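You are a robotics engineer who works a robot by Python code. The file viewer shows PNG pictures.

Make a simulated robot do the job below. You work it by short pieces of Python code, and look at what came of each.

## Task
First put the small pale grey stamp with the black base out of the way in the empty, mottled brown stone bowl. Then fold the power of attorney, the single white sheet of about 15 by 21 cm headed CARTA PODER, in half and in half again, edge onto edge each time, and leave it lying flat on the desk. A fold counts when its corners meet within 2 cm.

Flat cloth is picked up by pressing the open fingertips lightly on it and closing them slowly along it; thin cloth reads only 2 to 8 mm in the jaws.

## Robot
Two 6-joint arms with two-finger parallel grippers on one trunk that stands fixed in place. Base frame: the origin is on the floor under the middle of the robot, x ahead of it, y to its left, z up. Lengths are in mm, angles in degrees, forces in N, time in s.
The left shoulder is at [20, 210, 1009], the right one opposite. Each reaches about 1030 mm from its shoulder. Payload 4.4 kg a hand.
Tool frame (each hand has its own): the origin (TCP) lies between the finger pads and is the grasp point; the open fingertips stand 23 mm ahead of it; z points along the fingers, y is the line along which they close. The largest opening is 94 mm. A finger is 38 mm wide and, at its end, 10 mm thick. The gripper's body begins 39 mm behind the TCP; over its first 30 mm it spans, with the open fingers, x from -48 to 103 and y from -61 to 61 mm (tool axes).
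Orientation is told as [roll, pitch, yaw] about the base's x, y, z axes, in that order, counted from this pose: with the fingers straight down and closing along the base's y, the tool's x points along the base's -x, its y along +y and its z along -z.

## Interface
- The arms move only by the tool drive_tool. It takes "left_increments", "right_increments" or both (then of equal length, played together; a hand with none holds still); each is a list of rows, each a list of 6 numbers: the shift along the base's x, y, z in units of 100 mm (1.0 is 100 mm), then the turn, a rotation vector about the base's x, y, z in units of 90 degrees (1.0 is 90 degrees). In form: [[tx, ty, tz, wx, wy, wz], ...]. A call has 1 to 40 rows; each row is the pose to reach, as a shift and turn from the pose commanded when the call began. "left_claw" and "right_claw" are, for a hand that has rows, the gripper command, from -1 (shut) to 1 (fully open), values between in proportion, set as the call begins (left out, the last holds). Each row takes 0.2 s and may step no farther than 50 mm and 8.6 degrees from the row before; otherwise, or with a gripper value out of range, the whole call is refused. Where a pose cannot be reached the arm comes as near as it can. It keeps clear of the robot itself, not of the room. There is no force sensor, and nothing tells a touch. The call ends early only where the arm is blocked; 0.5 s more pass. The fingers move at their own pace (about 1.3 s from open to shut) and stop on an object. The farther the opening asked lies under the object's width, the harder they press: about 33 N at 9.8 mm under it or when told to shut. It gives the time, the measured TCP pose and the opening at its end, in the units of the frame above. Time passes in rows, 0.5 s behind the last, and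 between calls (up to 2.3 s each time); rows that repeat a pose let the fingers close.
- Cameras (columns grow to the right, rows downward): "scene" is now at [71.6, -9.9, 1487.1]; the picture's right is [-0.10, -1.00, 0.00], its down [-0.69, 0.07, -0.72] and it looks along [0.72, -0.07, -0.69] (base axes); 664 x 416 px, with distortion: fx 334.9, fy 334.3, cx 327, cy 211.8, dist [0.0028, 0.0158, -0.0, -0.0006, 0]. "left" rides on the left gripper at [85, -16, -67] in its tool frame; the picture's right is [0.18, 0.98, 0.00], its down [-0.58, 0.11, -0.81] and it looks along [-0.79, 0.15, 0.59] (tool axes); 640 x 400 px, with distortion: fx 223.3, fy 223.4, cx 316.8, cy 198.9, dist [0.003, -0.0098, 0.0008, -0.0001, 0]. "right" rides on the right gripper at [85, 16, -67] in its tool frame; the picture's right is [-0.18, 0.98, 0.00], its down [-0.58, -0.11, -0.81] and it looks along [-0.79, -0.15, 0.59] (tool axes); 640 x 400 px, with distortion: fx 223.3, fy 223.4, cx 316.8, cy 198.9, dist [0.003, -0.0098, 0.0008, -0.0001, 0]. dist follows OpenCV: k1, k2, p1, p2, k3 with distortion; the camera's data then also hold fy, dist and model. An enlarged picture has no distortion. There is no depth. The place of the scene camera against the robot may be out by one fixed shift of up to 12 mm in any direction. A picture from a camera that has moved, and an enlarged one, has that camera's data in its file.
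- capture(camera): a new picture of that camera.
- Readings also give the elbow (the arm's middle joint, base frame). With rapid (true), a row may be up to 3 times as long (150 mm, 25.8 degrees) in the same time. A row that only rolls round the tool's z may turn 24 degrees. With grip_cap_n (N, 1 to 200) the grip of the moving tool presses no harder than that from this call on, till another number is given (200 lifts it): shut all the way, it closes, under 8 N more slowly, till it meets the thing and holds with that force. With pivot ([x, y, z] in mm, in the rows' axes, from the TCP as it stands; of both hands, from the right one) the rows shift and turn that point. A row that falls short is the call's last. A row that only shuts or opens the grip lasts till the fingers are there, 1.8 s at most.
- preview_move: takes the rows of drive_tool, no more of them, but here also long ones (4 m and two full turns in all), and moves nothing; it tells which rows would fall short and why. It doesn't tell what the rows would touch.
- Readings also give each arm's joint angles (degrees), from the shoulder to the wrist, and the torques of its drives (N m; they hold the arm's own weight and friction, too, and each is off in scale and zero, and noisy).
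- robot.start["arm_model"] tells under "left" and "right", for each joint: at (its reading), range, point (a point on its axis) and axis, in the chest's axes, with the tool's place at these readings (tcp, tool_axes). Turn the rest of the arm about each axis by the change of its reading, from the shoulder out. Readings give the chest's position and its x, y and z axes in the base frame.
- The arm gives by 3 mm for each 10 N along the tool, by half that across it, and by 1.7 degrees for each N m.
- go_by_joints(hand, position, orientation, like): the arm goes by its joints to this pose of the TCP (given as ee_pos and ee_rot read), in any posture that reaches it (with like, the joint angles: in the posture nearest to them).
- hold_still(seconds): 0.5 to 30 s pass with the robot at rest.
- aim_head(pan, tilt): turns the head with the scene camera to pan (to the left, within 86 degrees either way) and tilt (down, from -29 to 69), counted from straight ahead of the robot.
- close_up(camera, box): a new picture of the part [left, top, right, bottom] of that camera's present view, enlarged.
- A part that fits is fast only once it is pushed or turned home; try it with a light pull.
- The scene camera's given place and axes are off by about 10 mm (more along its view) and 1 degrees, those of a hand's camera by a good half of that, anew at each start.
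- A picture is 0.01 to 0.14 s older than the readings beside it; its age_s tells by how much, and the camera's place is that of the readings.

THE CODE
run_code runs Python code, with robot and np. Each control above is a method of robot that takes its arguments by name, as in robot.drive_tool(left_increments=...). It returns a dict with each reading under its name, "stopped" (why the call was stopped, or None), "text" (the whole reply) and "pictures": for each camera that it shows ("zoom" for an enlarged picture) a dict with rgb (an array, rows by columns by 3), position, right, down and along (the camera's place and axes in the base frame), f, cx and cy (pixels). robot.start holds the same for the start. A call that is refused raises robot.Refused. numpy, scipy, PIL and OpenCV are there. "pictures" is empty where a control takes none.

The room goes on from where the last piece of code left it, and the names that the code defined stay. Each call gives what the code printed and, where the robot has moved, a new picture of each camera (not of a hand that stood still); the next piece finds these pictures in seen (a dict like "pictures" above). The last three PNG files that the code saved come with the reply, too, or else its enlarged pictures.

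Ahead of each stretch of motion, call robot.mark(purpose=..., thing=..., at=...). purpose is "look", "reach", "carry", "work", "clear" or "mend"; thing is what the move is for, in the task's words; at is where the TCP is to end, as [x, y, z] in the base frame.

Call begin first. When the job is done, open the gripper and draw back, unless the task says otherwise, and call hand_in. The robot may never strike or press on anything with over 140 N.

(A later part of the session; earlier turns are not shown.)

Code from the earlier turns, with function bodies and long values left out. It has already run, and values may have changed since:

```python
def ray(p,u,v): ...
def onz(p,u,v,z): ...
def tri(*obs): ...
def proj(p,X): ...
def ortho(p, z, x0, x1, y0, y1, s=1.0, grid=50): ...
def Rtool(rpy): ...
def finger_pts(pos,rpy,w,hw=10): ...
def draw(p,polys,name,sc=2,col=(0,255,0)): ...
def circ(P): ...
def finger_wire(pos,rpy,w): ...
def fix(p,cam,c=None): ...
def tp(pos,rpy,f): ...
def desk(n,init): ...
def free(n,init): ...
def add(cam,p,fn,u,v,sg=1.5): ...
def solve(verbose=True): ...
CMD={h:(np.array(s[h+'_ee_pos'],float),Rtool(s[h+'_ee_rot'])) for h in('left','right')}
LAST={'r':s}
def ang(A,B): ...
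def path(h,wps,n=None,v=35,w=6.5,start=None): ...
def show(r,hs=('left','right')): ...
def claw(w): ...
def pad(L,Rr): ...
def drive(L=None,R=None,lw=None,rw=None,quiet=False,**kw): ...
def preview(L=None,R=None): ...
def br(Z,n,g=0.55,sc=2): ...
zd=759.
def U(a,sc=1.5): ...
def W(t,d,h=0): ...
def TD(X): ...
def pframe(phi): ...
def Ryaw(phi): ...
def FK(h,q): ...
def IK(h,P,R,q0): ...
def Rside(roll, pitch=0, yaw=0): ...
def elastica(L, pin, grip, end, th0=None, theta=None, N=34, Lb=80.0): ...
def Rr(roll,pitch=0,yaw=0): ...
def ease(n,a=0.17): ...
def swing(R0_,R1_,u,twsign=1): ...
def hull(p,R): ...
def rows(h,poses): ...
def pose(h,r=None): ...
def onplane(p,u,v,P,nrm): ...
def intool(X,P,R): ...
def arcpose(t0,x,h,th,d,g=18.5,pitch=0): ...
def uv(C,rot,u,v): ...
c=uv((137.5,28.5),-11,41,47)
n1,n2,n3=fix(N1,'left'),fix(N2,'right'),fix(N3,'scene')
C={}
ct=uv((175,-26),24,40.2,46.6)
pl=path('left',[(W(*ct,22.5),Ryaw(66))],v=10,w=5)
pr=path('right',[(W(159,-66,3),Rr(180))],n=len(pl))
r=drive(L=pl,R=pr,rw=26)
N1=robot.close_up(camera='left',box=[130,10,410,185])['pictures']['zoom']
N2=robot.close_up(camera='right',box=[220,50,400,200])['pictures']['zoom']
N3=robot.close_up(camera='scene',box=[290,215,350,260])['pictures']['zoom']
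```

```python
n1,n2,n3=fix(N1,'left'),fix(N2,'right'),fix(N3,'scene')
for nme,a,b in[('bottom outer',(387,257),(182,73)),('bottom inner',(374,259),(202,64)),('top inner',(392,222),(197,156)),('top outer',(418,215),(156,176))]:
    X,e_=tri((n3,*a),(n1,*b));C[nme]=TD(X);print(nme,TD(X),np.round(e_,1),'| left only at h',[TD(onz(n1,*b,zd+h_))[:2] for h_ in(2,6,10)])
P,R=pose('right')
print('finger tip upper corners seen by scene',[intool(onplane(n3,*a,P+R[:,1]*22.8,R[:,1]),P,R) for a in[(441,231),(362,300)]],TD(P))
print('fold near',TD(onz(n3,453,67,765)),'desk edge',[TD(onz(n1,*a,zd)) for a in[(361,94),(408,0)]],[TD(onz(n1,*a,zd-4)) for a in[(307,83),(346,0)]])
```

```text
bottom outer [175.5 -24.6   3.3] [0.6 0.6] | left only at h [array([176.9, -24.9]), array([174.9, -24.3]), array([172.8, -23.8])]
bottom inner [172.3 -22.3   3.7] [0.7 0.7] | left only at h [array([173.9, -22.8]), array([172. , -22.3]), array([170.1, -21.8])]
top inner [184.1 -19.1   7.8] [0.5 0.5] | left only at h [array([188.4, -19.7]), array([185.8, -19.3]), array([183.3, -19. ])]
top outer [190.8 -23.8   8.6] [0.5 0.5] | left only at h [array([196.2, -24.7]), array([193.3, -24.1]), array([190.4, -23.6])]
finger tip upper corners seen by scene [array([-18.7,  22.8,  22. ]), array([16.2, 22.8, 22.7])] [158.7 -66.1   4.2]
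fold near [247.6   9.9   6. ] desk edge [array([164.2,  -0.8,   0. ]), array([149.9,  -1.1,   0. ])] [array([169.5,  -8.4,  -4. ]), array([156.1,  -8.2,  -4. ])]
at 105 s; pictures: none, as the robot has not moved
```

```python
E_=[TD(onz(n1,*a,zd+h_)) for a,h_ in[((202,64),3.7),((400,106),2.5),((638,155),3)]];print(E_,np.degrees(np.arctan2(E_[0][0]-E_[2][0],E_[2][1]-E_[0][1])))
Cc=(175.5,-24.6);rot=24
cr=uv(Cc,rot,2.3-18.7,13.4-23);print(cr)
pr=path('right',[(W(cr[0]+2,cr[1]-14,2),Rr(180,0,18)),(W(*cr,1.8),Rr(180,0,rot))],v=8,w=5)
preview(R=pr)
robot.mark(purpose='mend',thing='the skewed second fold: clamp the bottom layers',at=[float(x) for x in W(*cr,2)])
r=drive(R=pr,rw=22);LAST['right']=r;print(TD(r['right_ee_pos']))
N1=robot.close_up(camera='left',box=[130,0,330,125])['pictures']['zoom']
N3=robot.close_up(camera='scene',box=[300,222,345,256])['pictures']['zoom']
```

```text
[array([173.1, -22.5,   3.7]), array([161.2,   4.9,   2.5]), array([143.7,  42.6,   3. ])] 24.313264073330192
[164.4 -40. ]
every row is in reach
t 106.6 stopped None
right [669.9, -62.2, 761.3] [89.9, 0.3, -21.7] w 21.9 err [1.  0.6 0.5] 0.4 q [10.2, 70.4, 0.0, 83.2, 92.8, 67.7, -69.5] tq [-11.74, -27.58, -1.68, -4.6, 0.74, 1.05, 0.14]
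[164.7 -39.    2.3]
at 107 s; pictures: scene, right, 203_zoom.png, 204_zoom.png
```

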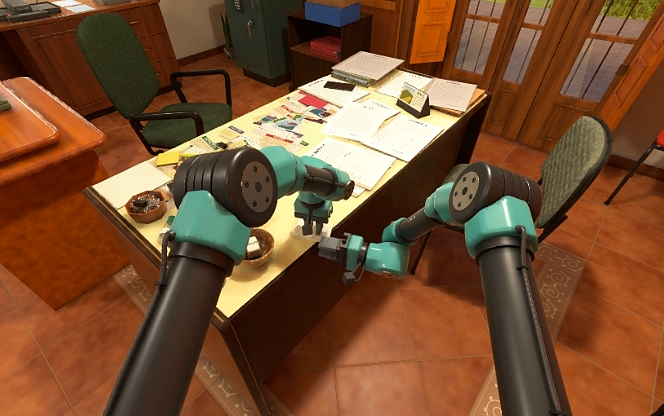

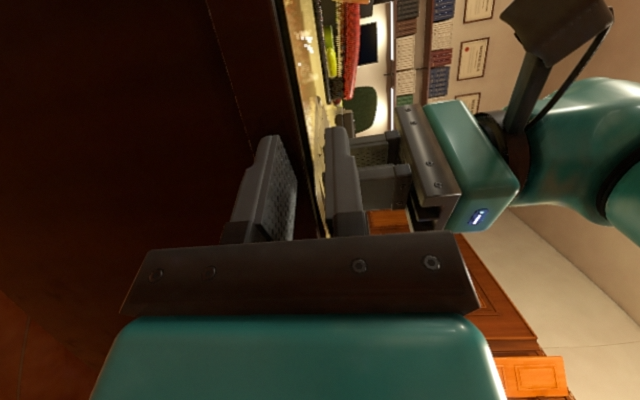

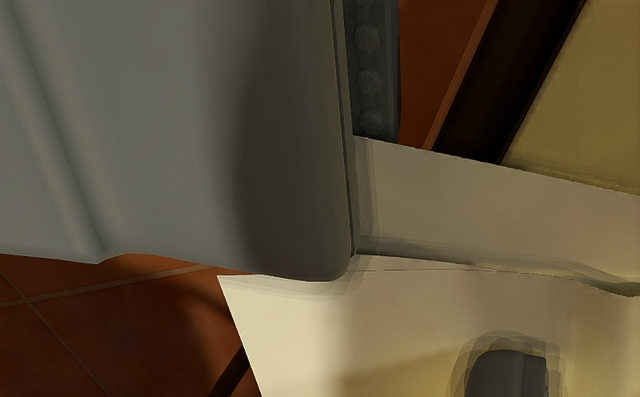

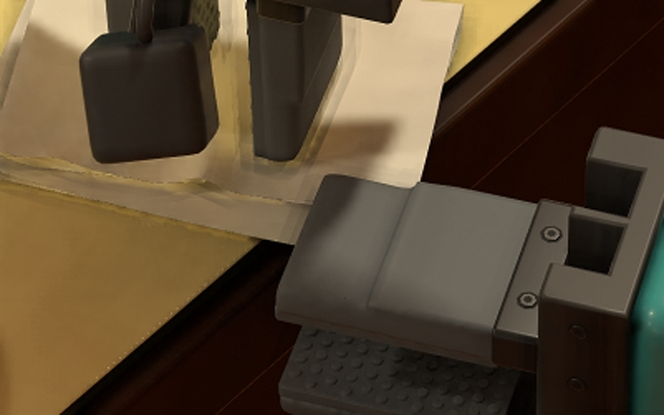

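```python
def toUV(X,C=Cc,rot=rot):
    a=np.radians(rot);x=np.array(X)[:2]-C;return np.array([x@[np.cos(a),np.sin(a)],x@[-np.sin(a),np.cos(a)],X[2]])
n1=fix(N1,'left');P,R=pose('right')
print('upper finger tip corner by left cam',toUV(TD(onplane(n1,351,256,P+R[:,1]*11,R[:,1]))),'by reading',toUV(TD(P+R@[-18.7,11,23])))
r=drive(R=[CMD['right']],rw=0);LAST['right']=r
N1=robot.close_up(camera='left',box=[130,0,330,125])['pictures']['zoom']
N3=robot.close_up(camera='scene',box=[300,222,345,256])['pictures']['zoom']
```

```text
upper finger tip corner by left cam [ 6.9 11.3 13.1] by reading [ 3.  14.4 13.2]
t 107.4 stopped None
right [669.7, -62.2, 761.3] [90.0, -0.1, -21.6] w 1.2 err [0.8 0.6 0.5] 0.3 q [10.2, 70.4, 0.0, 83.2, 92.8, 67.8, -69.8] tq [-11.79, -27.76, -1.74, -3.81, 0.85, 1.24, 0.29]
at 107 s; pictures: scene, right, 207_zoom.png, 208_zoom.png
```

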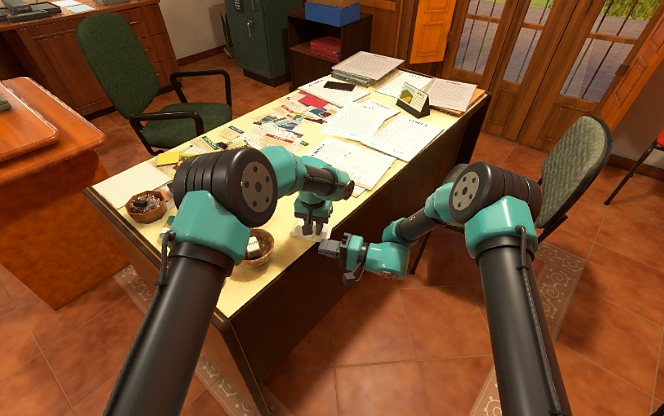

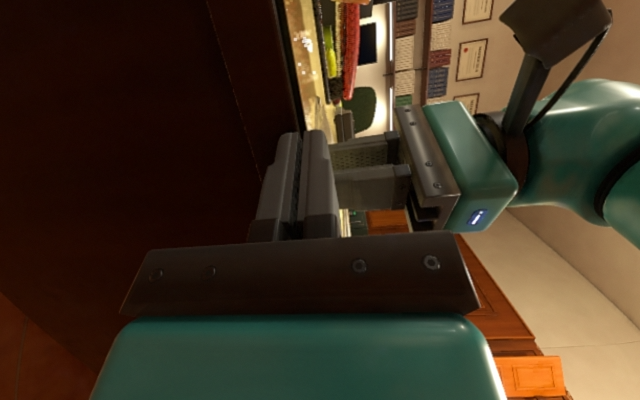

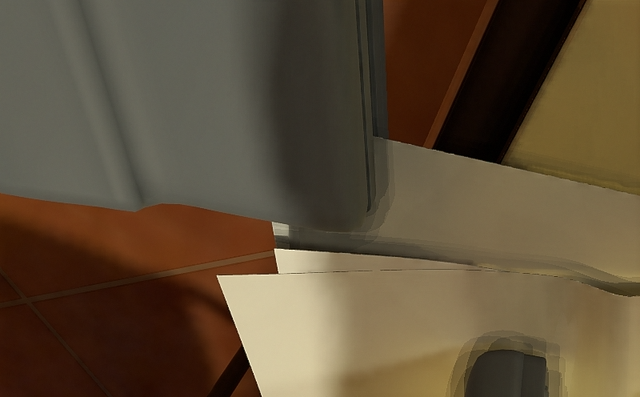

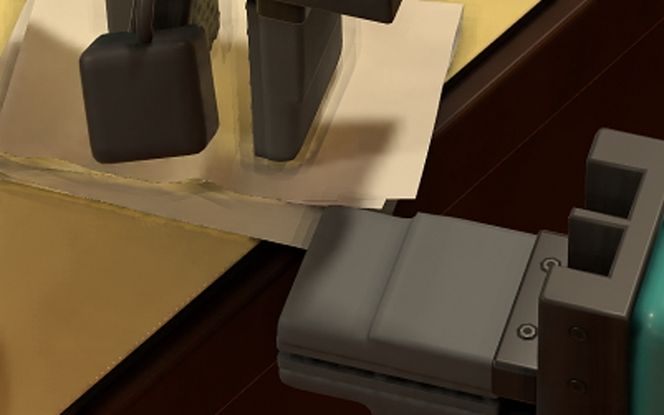

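```python
n1,n3=fix(N1,'left'),fix(N3,'scene')
print('bottom edge at finger',toUV(TD(onz(n1,375,137,zd+2.5))),'pad corner',toUV(TD(onz(n1,370,213,zd+3.2))),'top of finger',toUV(TD(onz(n1,335,232,zd+11))))
print('top inner',toUV(TD(tri((n1,274,249),(n3,384,209))[0])),'top outer',toUV(TD(tri((n1,217,275),(n3,417,199))[0])))
print('finger corner scene',toUV(TD(onz(n3,330,206,zd+13))))
print('left tcp',toUV(TD(LAST['left']['left_ee_pos'])))
```

```text
bottom edge at finger [-1.3 12.4  2.5] pad corner [ 6.6 11.5  3.2] top of finger [ 5.7  9.2 11. ]
top inner [10.9  1.   6.8] top outer [14.6 -5.8  8.3]
finger corner scene [ 2.7 11.6 13. ]
left tcp [38.4 46.8 25.4]
at 107 s; pictures: none, as the robot has not moved
```

```python
cl=TD(CMD['left'][0])[:2];cn=uv(cl,rot,-7.5,2)
robot.mark(purpose='mend',thing='the skewed second fold: slide the top flap edge onto edge',at=[float(x) for x in W(*cn,22.5)])
r=drive(L=path('left',[(W(*cn,22.7),Ryaw(69))],n=7));LAST['left']=r;print(toUV(TD(r['left_ee_pos'])))
N1=robot.close_up(camera='left',box=[150,20,500,238])['pictures']['zoom']
N3=robot.close_up(camera='scene',box=[288,212,345,255])['pictures']['zoom']
```

```text
t 109.1 stopped None
left [735.4, -27.6, 784.0] [-0.2, -0.2, -24.9] w 19.8 err [0.5 0.1 2.3] 0.3 q [-21.0, 70.4, 0.0, 70.7, -24.8, 49.0, 14.1] tq [-13.83, -36.16, -0.46, -7.93, -0.11, 0.37, 0.05]
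[32.1 47.8 25. ]
at 109 s; pictures: scene, left, 211_zoom.png, 212_zoom.png
```

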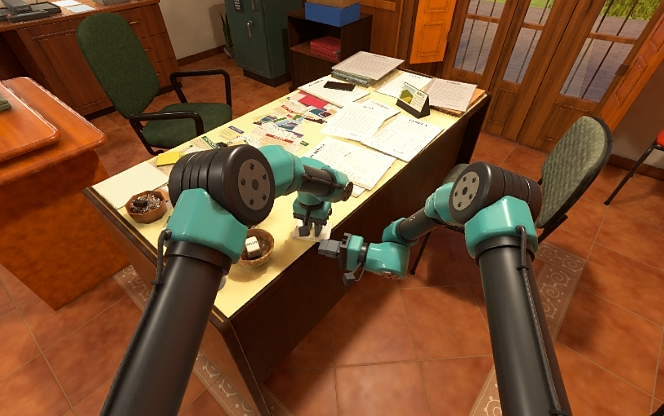

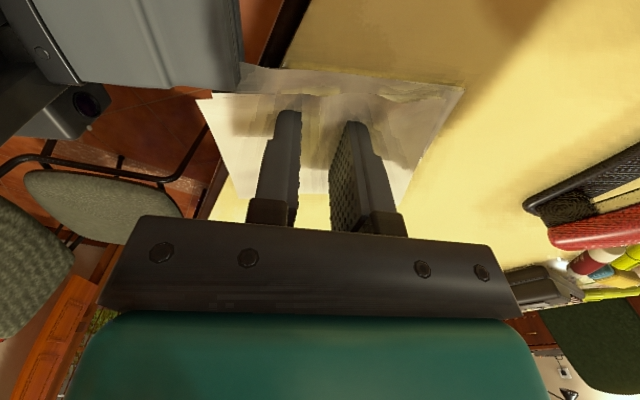

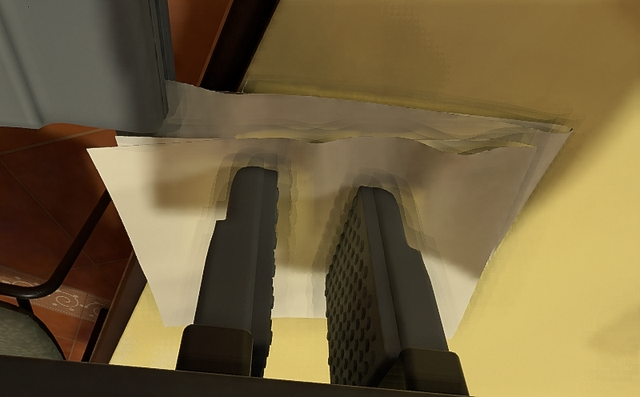

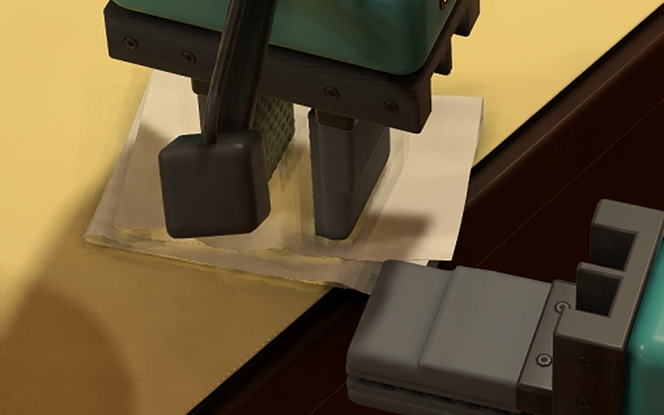

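```python
n1o,n3o=n1,n3
n1,n3=fix(N1,'left'),fix(N3,'scene')
for nme,a,b in[('top inner',(426,266),(116,137)),('top outer',(453,260),(86,149)),('bottom far',(84,237),(572,130)),('fold near',(483,97),(166,326))]:
    X,e_=tri((n3,*a),(n1,*b));print(nme,toUV(TD(X)),np.round(e_,1))
print('bottom edge',[toUV(TD(onz(n1,*a,zd+2.5))) for a in[(175,82),(240,93),(300,96),(400,107),(500,119),(570,127)]])
print('bottom edge scene',[toUV(TD(onz(n3,*a,zd+2.5))) for a in[(368,293),(330,286),(250,272),(170,256),(90,241)]])
print('top edge',[toUV(TD(onz(n1,*a,zd+5))) for a in[(175,140),(240,139),(320,143),(400,138),(460,153),(535,147)]])
print('top edge scene',[toUV(TD(onz(n3,*a,zd+5))) for a in[(380,260),(330,256),(250,249),(120,228)]])
N2=robot.close_up(camera='right',box=[270,60,390,200])['pictures']['zoom']
N4=robot.close_up(camera='left',box=[180,40,340,140])['pictures']['zoom'];br(N4,'a.png',0.6,1.5);br(N2,'b.png',0.9,1.5)
```

```text
top inner [8.  1.6 7.5] [0.2 0.2]
top outer [11.8 -5.4  7.9] [0. 0.]
bottom far [ -2.7 104.2  -1.6] [1.1 1.1]
fold near [76.7  3.7  8.3] [0.9 0.9]
bottom edge [array([-2.4, 13.9,  2.5]), array([-2.2, 26.9,  2.5]), array([-3.4, 39.2,  2.5]), array([-4.4, 60.5,  2.5]), array([-5.1, 82.9,  2.5]), array([-5.7, 99.1,  2.5])]
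bottom edge scene [array([-2.7, 16.1,  2.5]), array([-3.2, 27.6,  2.5]), array([-4.5, 51.7,  2.5]), array([-5. , 76.4,  2.5]), array([ -6. , 101.1,   2.5])]
top edge [array([ 8.6, 13.1,  5. ]), array([ 6.3, 27.3,  5. ]), array([ 4.6, 44.8,  5. ]), array([ 0.9, 62. ,  5. ]), array([ 2.3, 76.6,  5. ]), array([-1.5, 92.6,  5. ])]
top edge scene [array([ 8.3, 15.8,  5. ]), array([ 5.8, 30.4,  5. ]), array([ 2. , 53.8,  5. ]), array([-0.7, 93.5,  5. ])]
at 109 s; pictures: a.png, b.png
```

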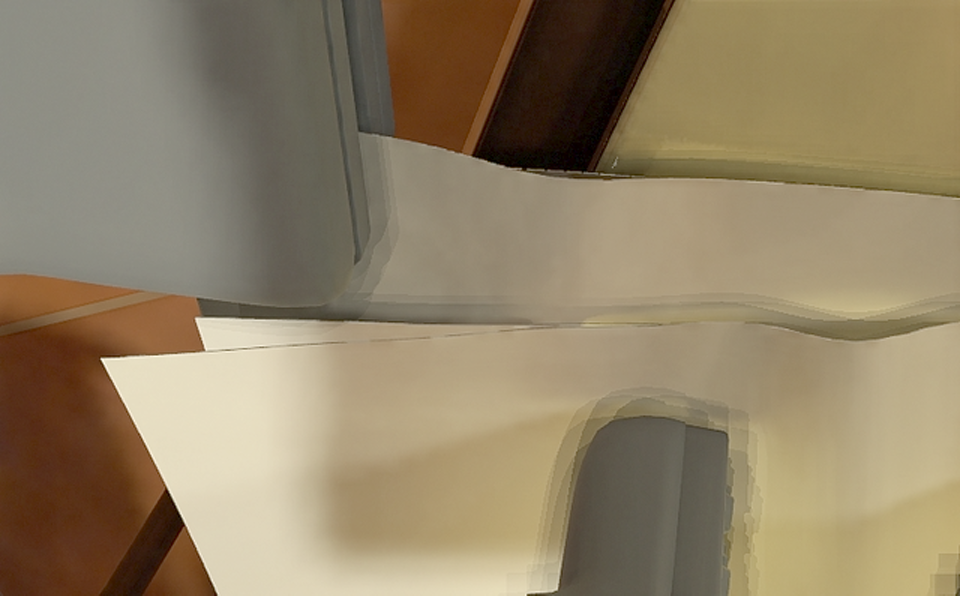

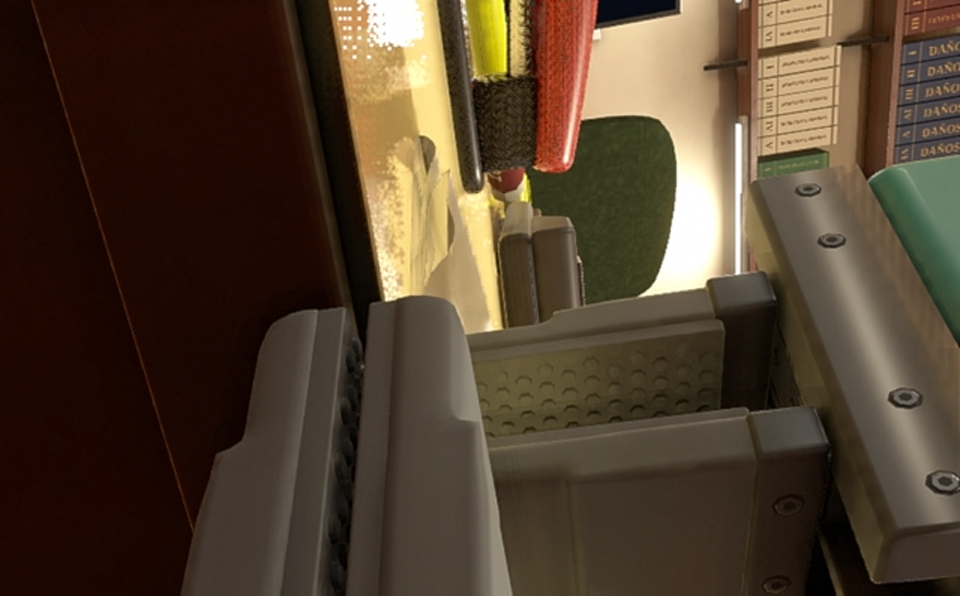

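```python
def Wuv(u,v,h): return W(*uv(Cc,rot,u,v),h)
robot.mark(purpose='mend',thing='the skewed second fold: pin the bottom strip',at=[float(x) for x in Wuv(-16,55,25)])
r=drive(L=path('left',[(Wuv(31,49,40),Ryaw(68)),(Wuv(20,51,55),Ryaw(67)),(Wuv(-8,54,56),Ryaw(66)),(Wuv(-18,55,46),Ryaw(66))],v=16));LAST['left']=r
N1=robot.close_up(camera='left',box=[170,40,470,228])['pictures']['zoom']
N2=robot.close_up(camera='right',box=[270,60,390,200])['pictures']['zoom']
N3=robot.close_up(camera='scene',box=[288,212,345,255])['pictures']['zoom']
```

```text
t 110.9 stopped None
left [690.7, -1.8, 806.5] [-0.2, -0.2, -22.3] w 19.8 err [-0.9  0.4  1.5] 0.5 q [-20.9, 62.7, 0.0, 85.1, -27.8, 42.8, 20.9] tq [-15.18, -39.1, -2.02, -11.22, -0.73, -0.17, 0.02]
at 111 s; pictures: scene, left, 217_zoom.png, 218_zoom.png, 219_zoom.png
```

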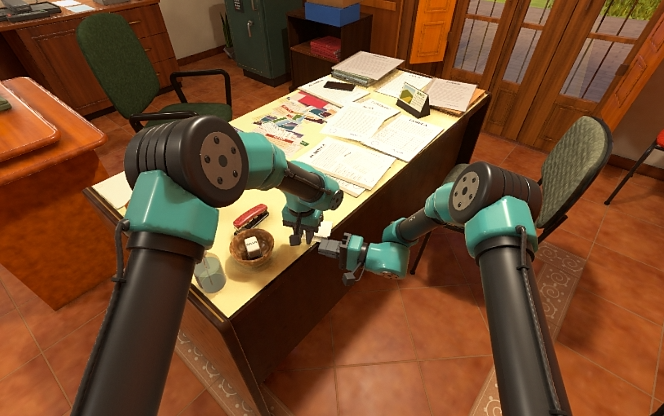

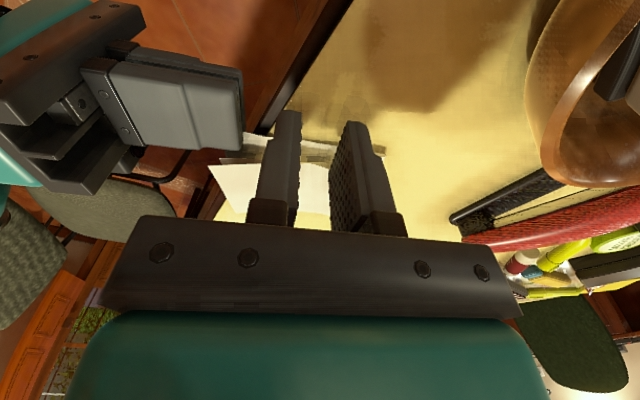

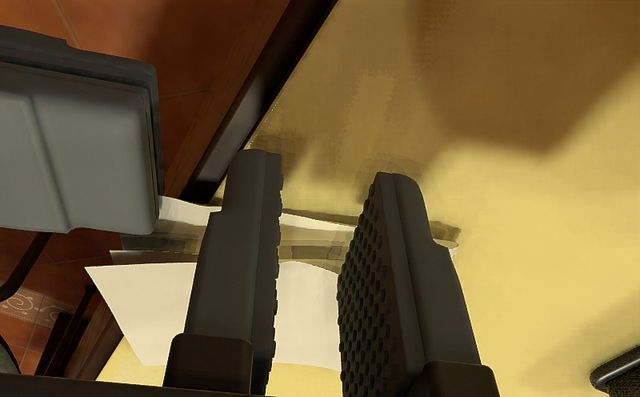

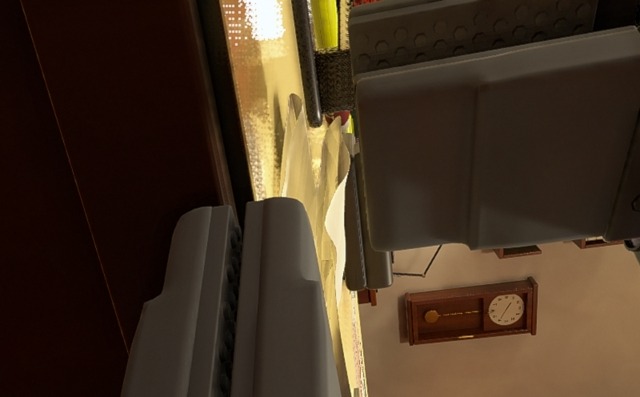

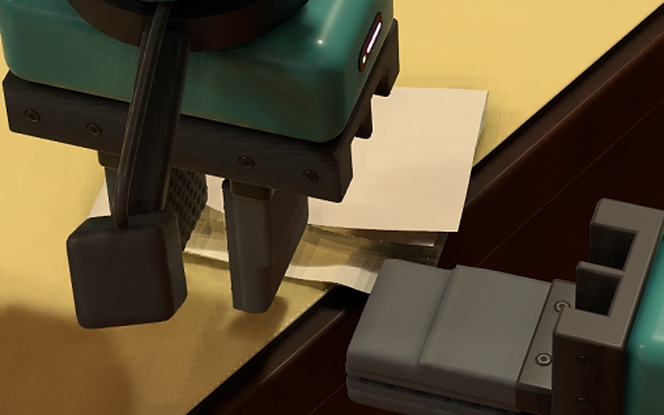

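```python
N4=robot.close_up(camera='left',box=[195,110,395,210])['pictures']['zoom'];br(N4,'a.png',0.7,1.8)
N5=robot.close_up(camera='scene',box=[300,222,336,246])['pictures']['zoom'];br(N5,'b.png',0.7,1.6)
n1,n2,n3=fix(N1,'left'),fix(N2,'right'),fix(N3,'scene')
for nme,a,b in[('top inner',(434,246),(109,252)),('top outer',(458,232),(84,267)),('fold near',(488,90),(143,364))]:
    X,e_=tri((n3,*a),(n1,*b));print(nme,toUV(TD(X)),np.round(e_,1))
print('bottom far',toUV(TD(tri((n1,458,245),(n2,294,94))[0])),toUV(TD(tri((n1,458,245),(n3,88,219))[0])))
for h_ in(2,6): print('bottom edge',h_,[toUV(TD(onz(n1,*a,zd+h_))) for a in[(165,197),(215,207),(285,214),(350,225),(455,243)]],[toUV(TD(onz(n3,*a,zd+h_))) for a in[(365,292),(330,283),(290,276),(220,265),(188,253)]])
```

```text
top inner [12.6  0.6 11.6] [0.2 0.2]
top outer [15.9 -5.7 15.8] [0. 0.]
fold near [81.5  3.5  7.3] [0.6 0.6]
bottom far [ -4.8 102.9   5.5] [ -3.3 102.8   6.6]
bottom edge 2 [array([-2.4, 15.5,  2. ]), array([-1.6, 29.4,  2. ]), array([-3. , 49.7,  2. ]), array([-2.7, 69.4,  2. ]), array([ -2.1, 103.6,   2. ])] [array([-2.1, 17.3,  2. ]), array([-1.6, 28.1,  2. ]), array([-2.2, 40.2,  2. ]), array([-3.8, 61.3,  2. ]), array([-2. , 71.9,  2. ])]
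bottom edge 6 [array([-5.7, 16.4,  6. ]), array([-4.9, 29.8,  6. ]), array([-6.3, 49.3,  6. ]), array([-6. , 68.4,  6. ]), array([ -5.4, 101.3,   6. ])] [array([-5.4, 16.1,  6. ]), array([-4.9, 26.9,  6. ]), array([-5.5, 38.9,  6. ]), array([-7.1, 59.9,  6. ]), array([-5.3, 70.5,  6. ])]
at 111 s; pictures: a.png, b.png
```

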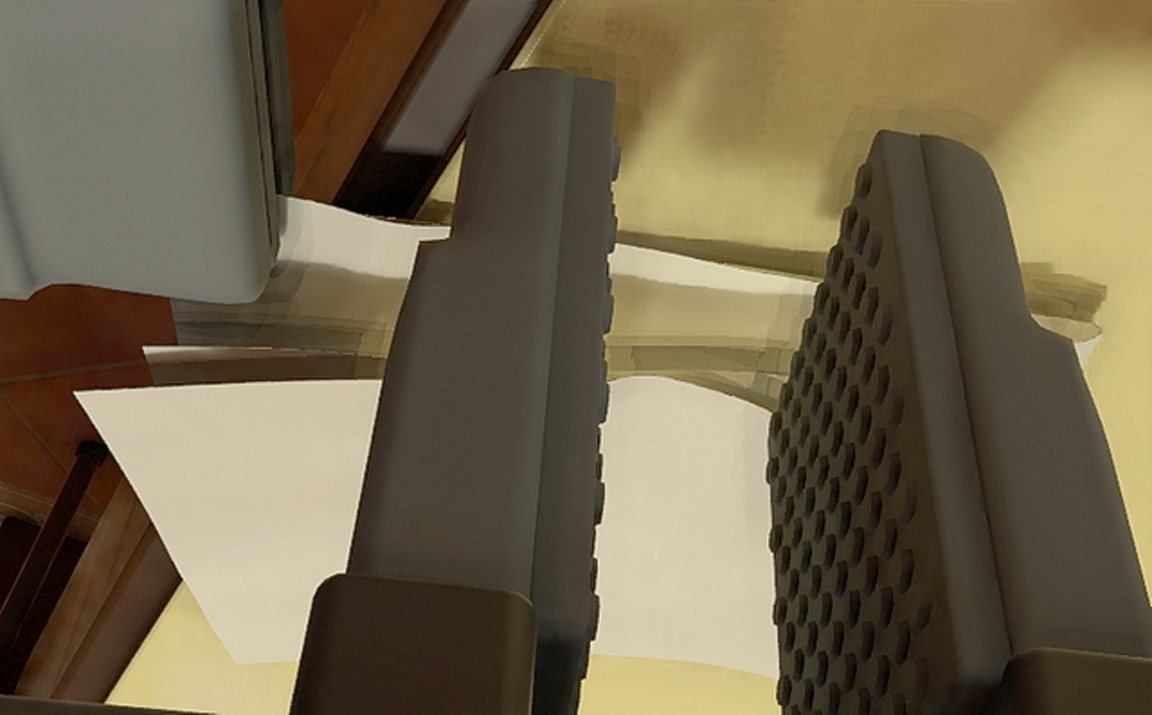

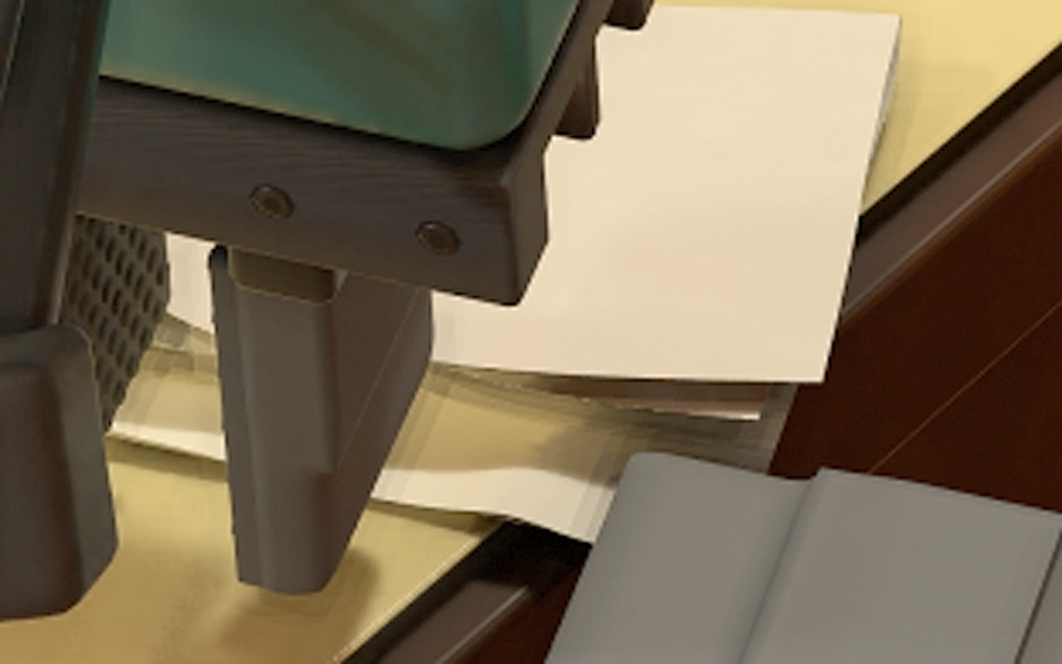

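```python
r=drive(L=path('left',[(Wuv(-17,60,34),Ryaw(66)),(Wuv(-17,60,21),Ryaw(66))],n=7),lw=10);LAST['left']=r;print(toUV(TD(r['left_ee_pos'])))
def byedge(u,v,h,roll,w,pitch=0,yaw=None):
    # TCP pose that puts the lower pad's +u edge, at the fingertip, at (u,v,h)
    R=Rr(roll,pitch,rot if yaw is None else yaw)
    return (Wuv(u,v,h)-R@np.array([-18.7,-w/2,23]),R)
P,R=pose('right');print('now',toUV(TD(P+R@np.array([-18.7,0,23]))))
robot.mark(purpose='mend',thing='the skewed second fold: take the two top layers',at=[float(x) for x in byedge(31,30,15,168,0)[0]])
pr=path('right',[byedge(-6,12.5,-4,178,22),byedge(-10,12.5,2,165,22),byedge(-8,12.5,9.5,148,22),byedge(4,12.5,9,135,22)],v=8,w=6.5)
preview(R=pr)
r=drive(R=[CMD['right']],rw=22,quiet=True)
r=drive(R=pr);LAST['right']=r
P,R=pose('right');print('edge',toUV(TD(P+R@np.array([-18.7,-11,23]))))
N1=robot.close_up(camera='left',box=[170,60,370,200])['pictures']['zoom']
N2=robot.close_up(camera='right',box=[200,80,400,240])['pictures']['zoom']
N3=robot.close_up(camera='scene',box=[295,215,350,256])['pictures']['zoom']
```

```text
t 112.4 stopped None
left [694.7, 2.1, 784.1] [-0.2, -0.3, -22.3] w 9.3 err [0.4 0.1 4.1] 0.5 q [-19.8, 64.5, 0.0, 84.7, -29.0, 41.2, 21.2] tq [-13.75, -32.61, -1.73, -8.55, -0.67, -0.49, 0.16]
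[-16.7  60.2  25.1]
now [ 2.7 14.3  2.3]
every row is in reach
t 115.7 stopped None
right [682.1, -68.5, 790.0] [89.9, 45.1, -21.9] w 22.1 err [-0.4  0.7  1. ] 0.1 q [9.6, 67.6, 0.0, 82.9, 92.2, 67.3, -21.5] tq [-11.9, -27.57, -1.66, -4.53, 0.94, 1.08, 0.15]
edge [ 3.3 13.  10. ]
at 116 s; pictures: scene, right, left, 227_zoom.png, 228_zoom.png, 229_zoom.png
```

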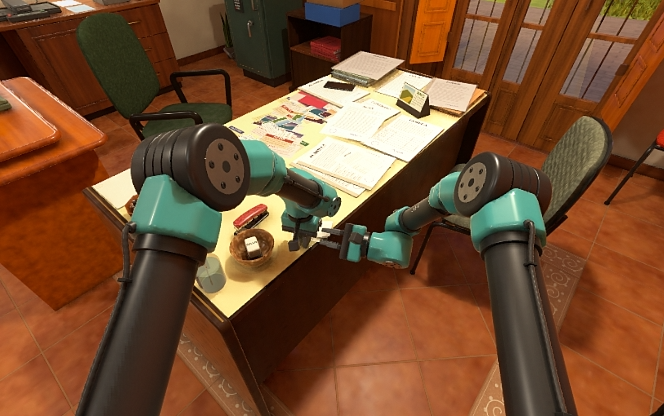

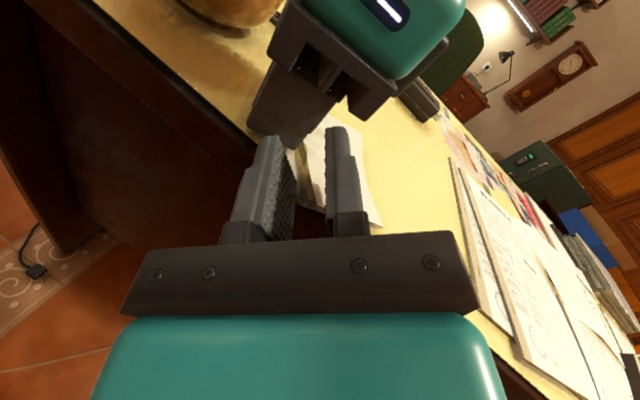

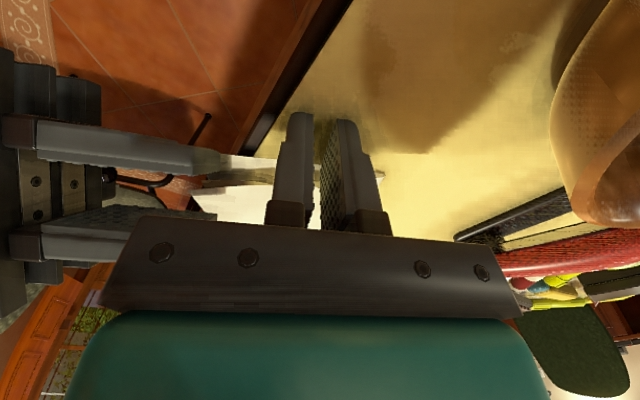

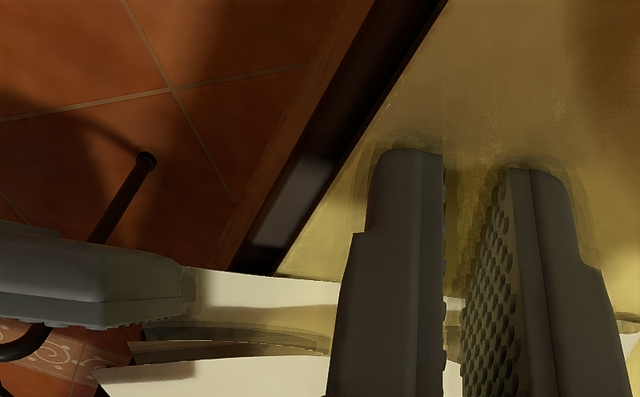

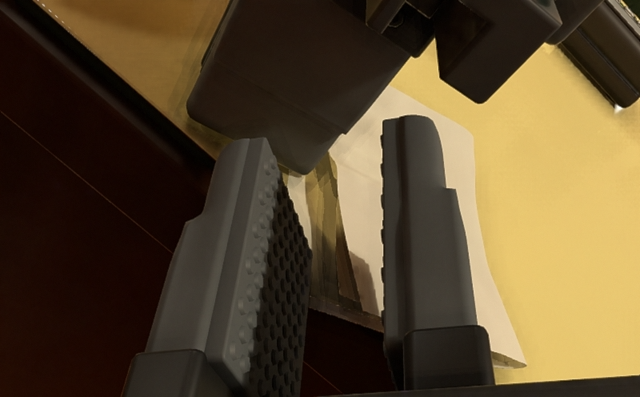

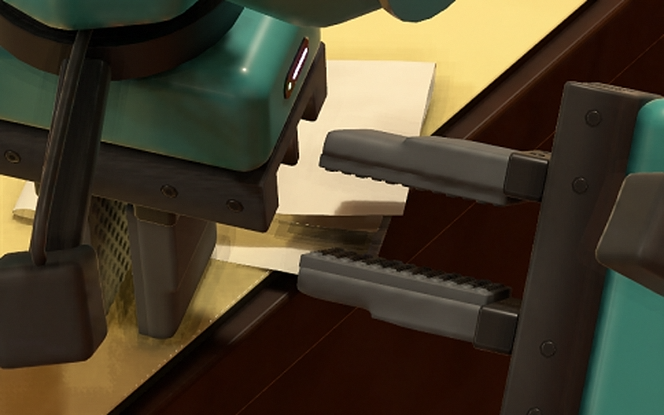

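```python
n1,n2,n3=fix(N1,'left'),fix(N2,'right'),fix(N3,'scene')
for nme,a,b in[('top inner',(377,229),(127,342)),('top outer',(403,215),(92,371))]:
    X,e_=tri((n3,*a),(n1,*b));print(nme,toUV(TD(X)),np.round(e_,1),proj(n2,X))
print('bottom edge',[toUV(TD(onz(n1,*a,zd+2))) for a in[(200,269),(280,277),(340,283),(452,299)]])
N4=robot.close_up(camera='left',box=[185,145,285,205])['pictures']['zoom'];br(N4,'a.png',0.6,1.5)
N5=robot.close_up(camera='right',box=[275,120,345,220])['pictures']['zoom'];br(N5,'b.png',0.6,1.8)
```

```text
top inner [13.3  1.3  9.5] [0.2 0.2] [351.1 302. ]
top outer [17.4 -4.9 13.8] [0.4 0.4] [374.2 320.6]
bottom edge [array([-2.1, 15.1,  2. ]), array([-2.9, 29.7,  2. ]), array([-3.5, 41. ,  2. ]), array([-3.4, 62.9,  2. ])]
at 116 s; pictures: a.png, b.png
```

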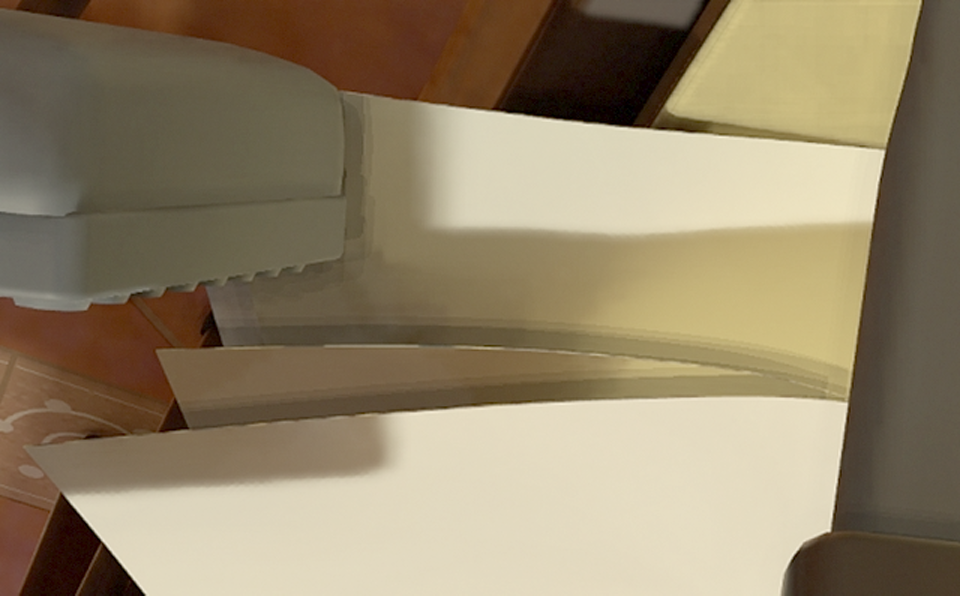

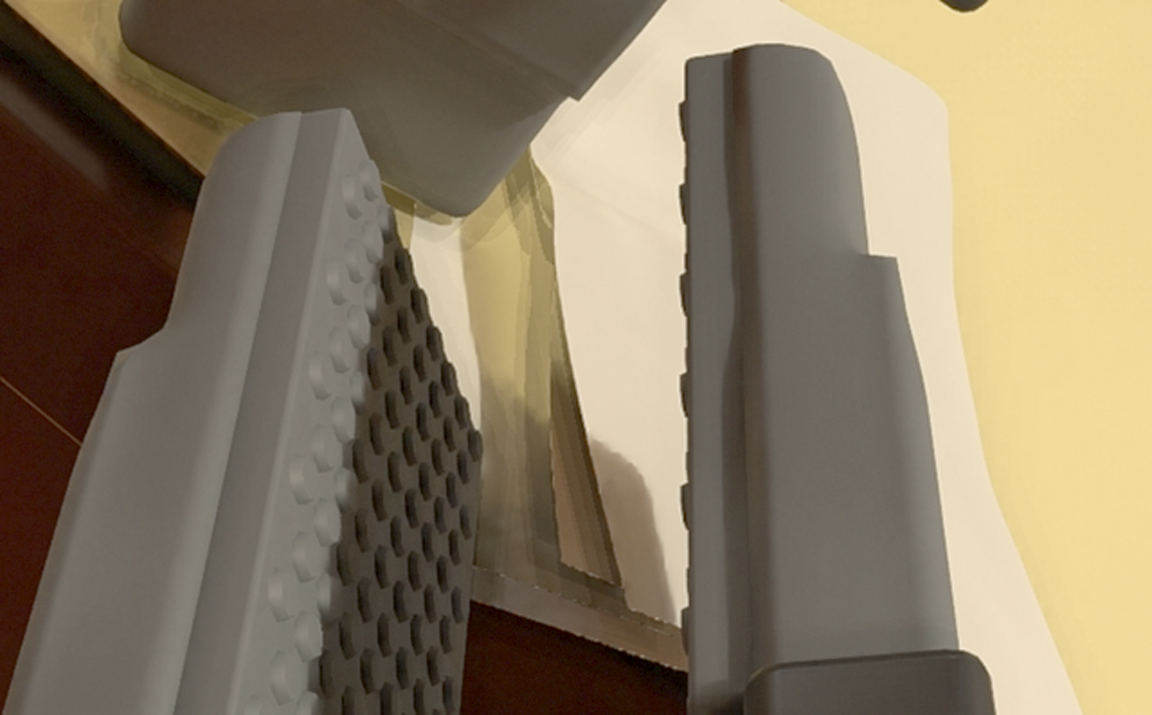

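```python
pr=path('right',[byedge(7,11.5,5.8,133,22),byedge(16,11.5,6,133,22),byedge(21,12.5,11,140,22)],n=10)
r=drive(R=pr);LAST['right']=r
P,R=pose('right');print('edge',toUV(TD(P+R@np.array([-18.7,-11,23]))))
N4=robot.close_up(camera='left',box=[165,135,295,225])['pictures']['zoom'];br(N4,'a.png',0.6,1.5)
N5=robot.close_up(camera='right',box=[255,120,375,240])['pictures']['zoom'];br(N5,'b.png',0.6,1.8)
N3=robot.close_up(camera='scene',box=[295,215,350,256])['pictures']['zoom'];br(N3,'c.png',0.8,1.3)
```

```text
t 117.9 stopped None
right [696.0, -76.0, 790.7] [90.3, 40.0, -21.6] w 22.1 err [-0.6 -1.2  0.3] 0.3 q [9.7, 68.2, 0.0, 79.9, 91.1, 67.6, -23.8] tq [-11.65, -28.06, -1.12, -5.04, 1.02, 1.1, 0.32]
edge [20.9 11.3 11.3]
at 118 s; pictures: scene, right, a.png, b.png, c.png
```

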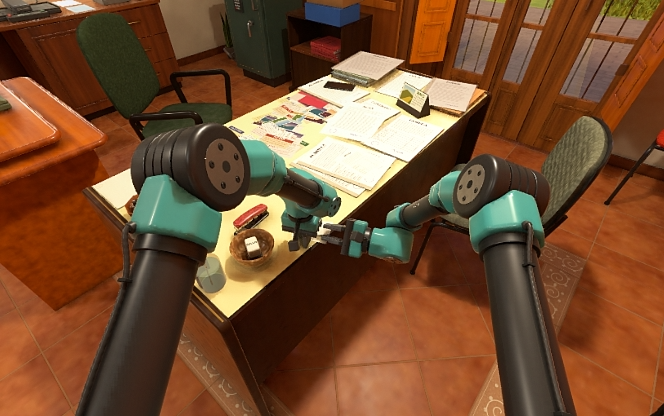

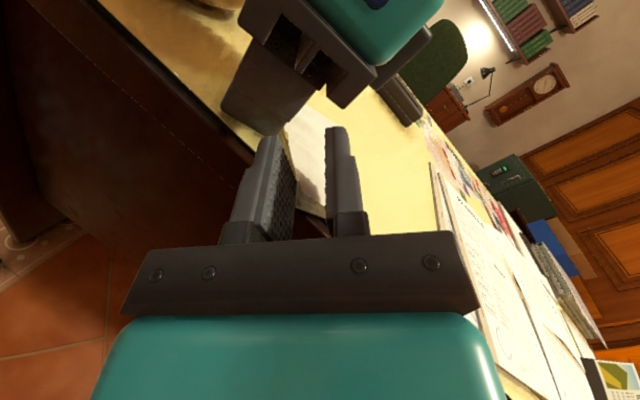

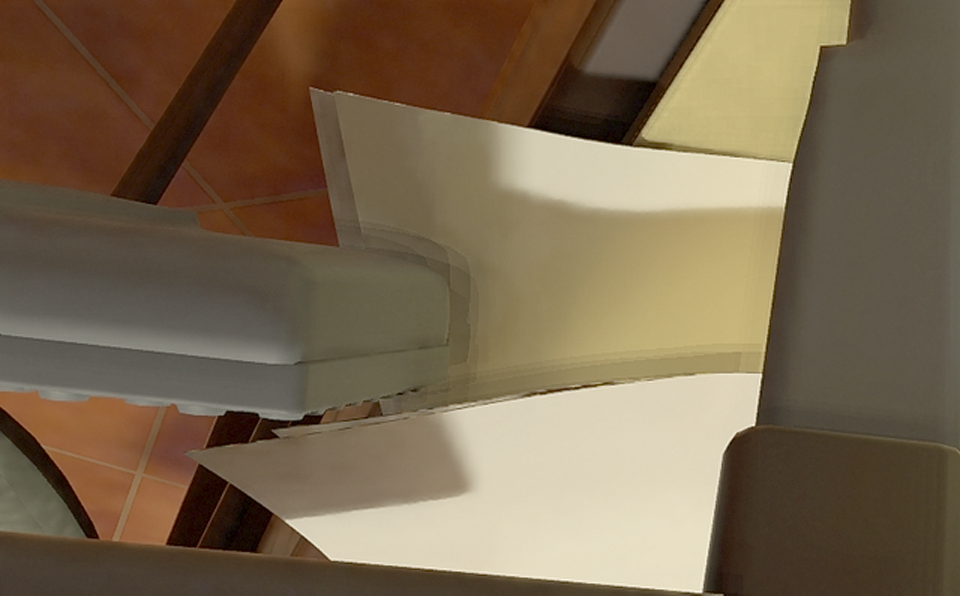

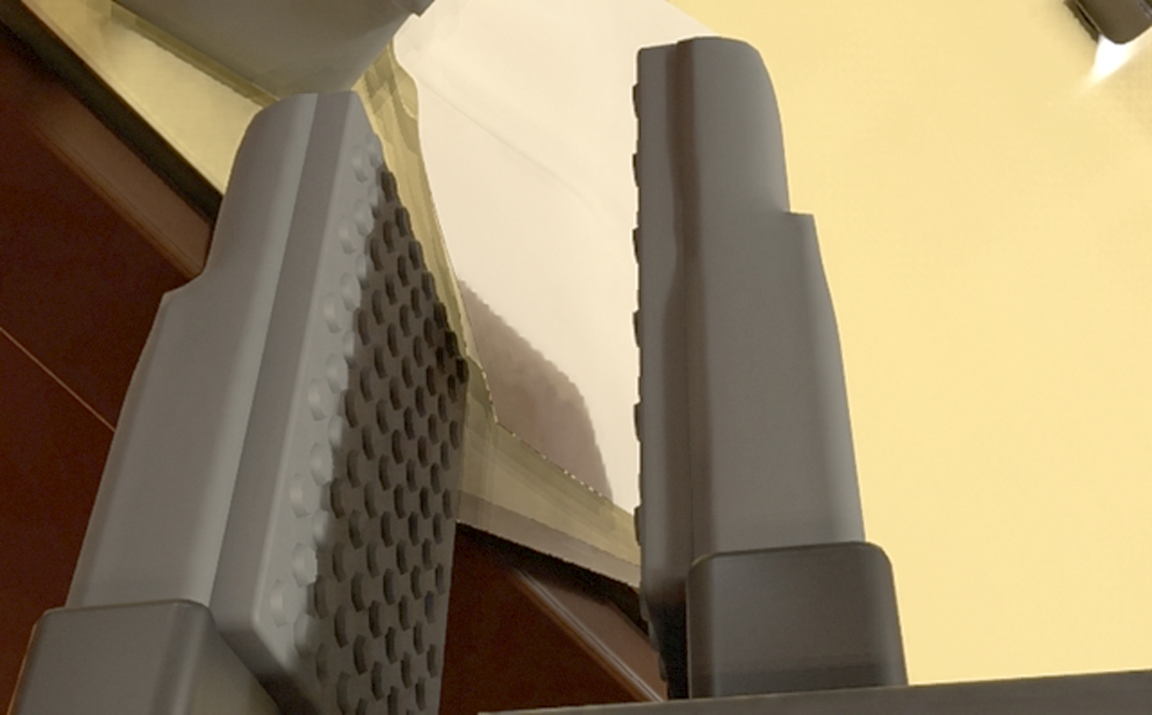

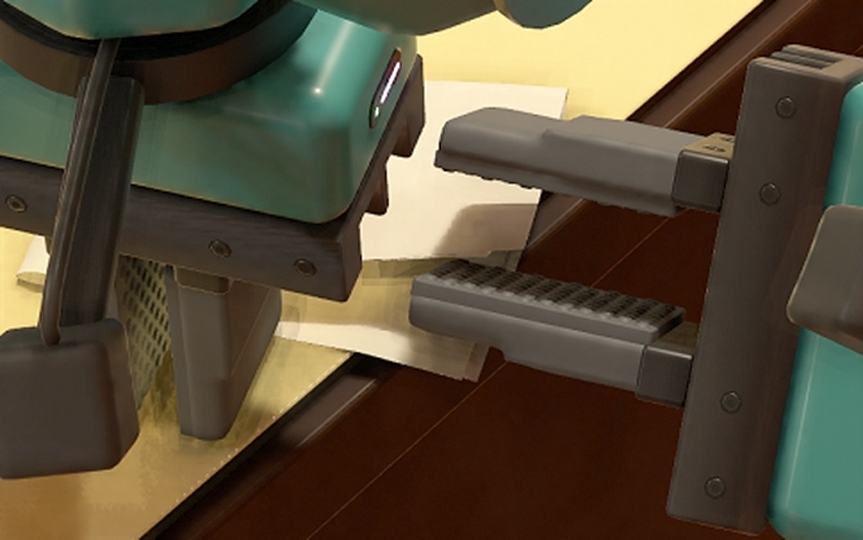

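```python
n4,n3=fix(N4,'left'),fix(N3,'scene')
X,e_=tri((n3,*U((526,247),1.3)),(n4,*U((187,452))));print('top outer',toUV(TD(X)),e_)
X,e_=tri((n3,*U((476,380),1.3)),(n4,*U((309,88))));print('bottom outer',toUV(TD(X)),e_)
pr=path('right',[byedge(24,13,14,153,16,2),byedge(29,18,16,165,16,5),byedge(33,30,16,168,16,8)],v=7,w=5)
r=drive(R=pr,rw=16);LAST['right']=r
P,R=pose('right');print('edge',toUV(TD(P+R@np.array([-18.7,-8,23]))))
N4=robot.close_up(camera='left',box=[165,125,315,225])['pictures']['zoom'];br(N4,'a.png',0.6,1.5)
N5=robot.close_up(camera='right',box=[245,110,375,240])['pictures']['zoom'];br(N5,'b.png',0.6,1.8)
N3=robot.close_up(camera='scene',box=[295,215,350,256])['pictures']['zoom'];br(N3,'c.png',0.8,1.3)
```

```text
top outer [19.8 -4.8 20.9] [0.012345994456889546, 0.01234599445699095]
bottom outer [ 1.7  1.2 -4.1] [0.14255143317137559, 0.14255143317141492]
t 120.3 stopped None
right [706.0, -58.2, 790.8] [81.9, 12.0, -23.7] w 16.3 err [-0.2 -0.3  1. ] 0.2 q [6.9, 66.8, 0.0, 79.8, 88.7, 58.7, -48.2] tq [-13.81, -28.53, -1.11, -6.15, 1.12, 1.03, 0.29]
edge [32.9 29.6 17. ]
at 120 s; pictures: scene, right, a.png, b.png, c.png
```

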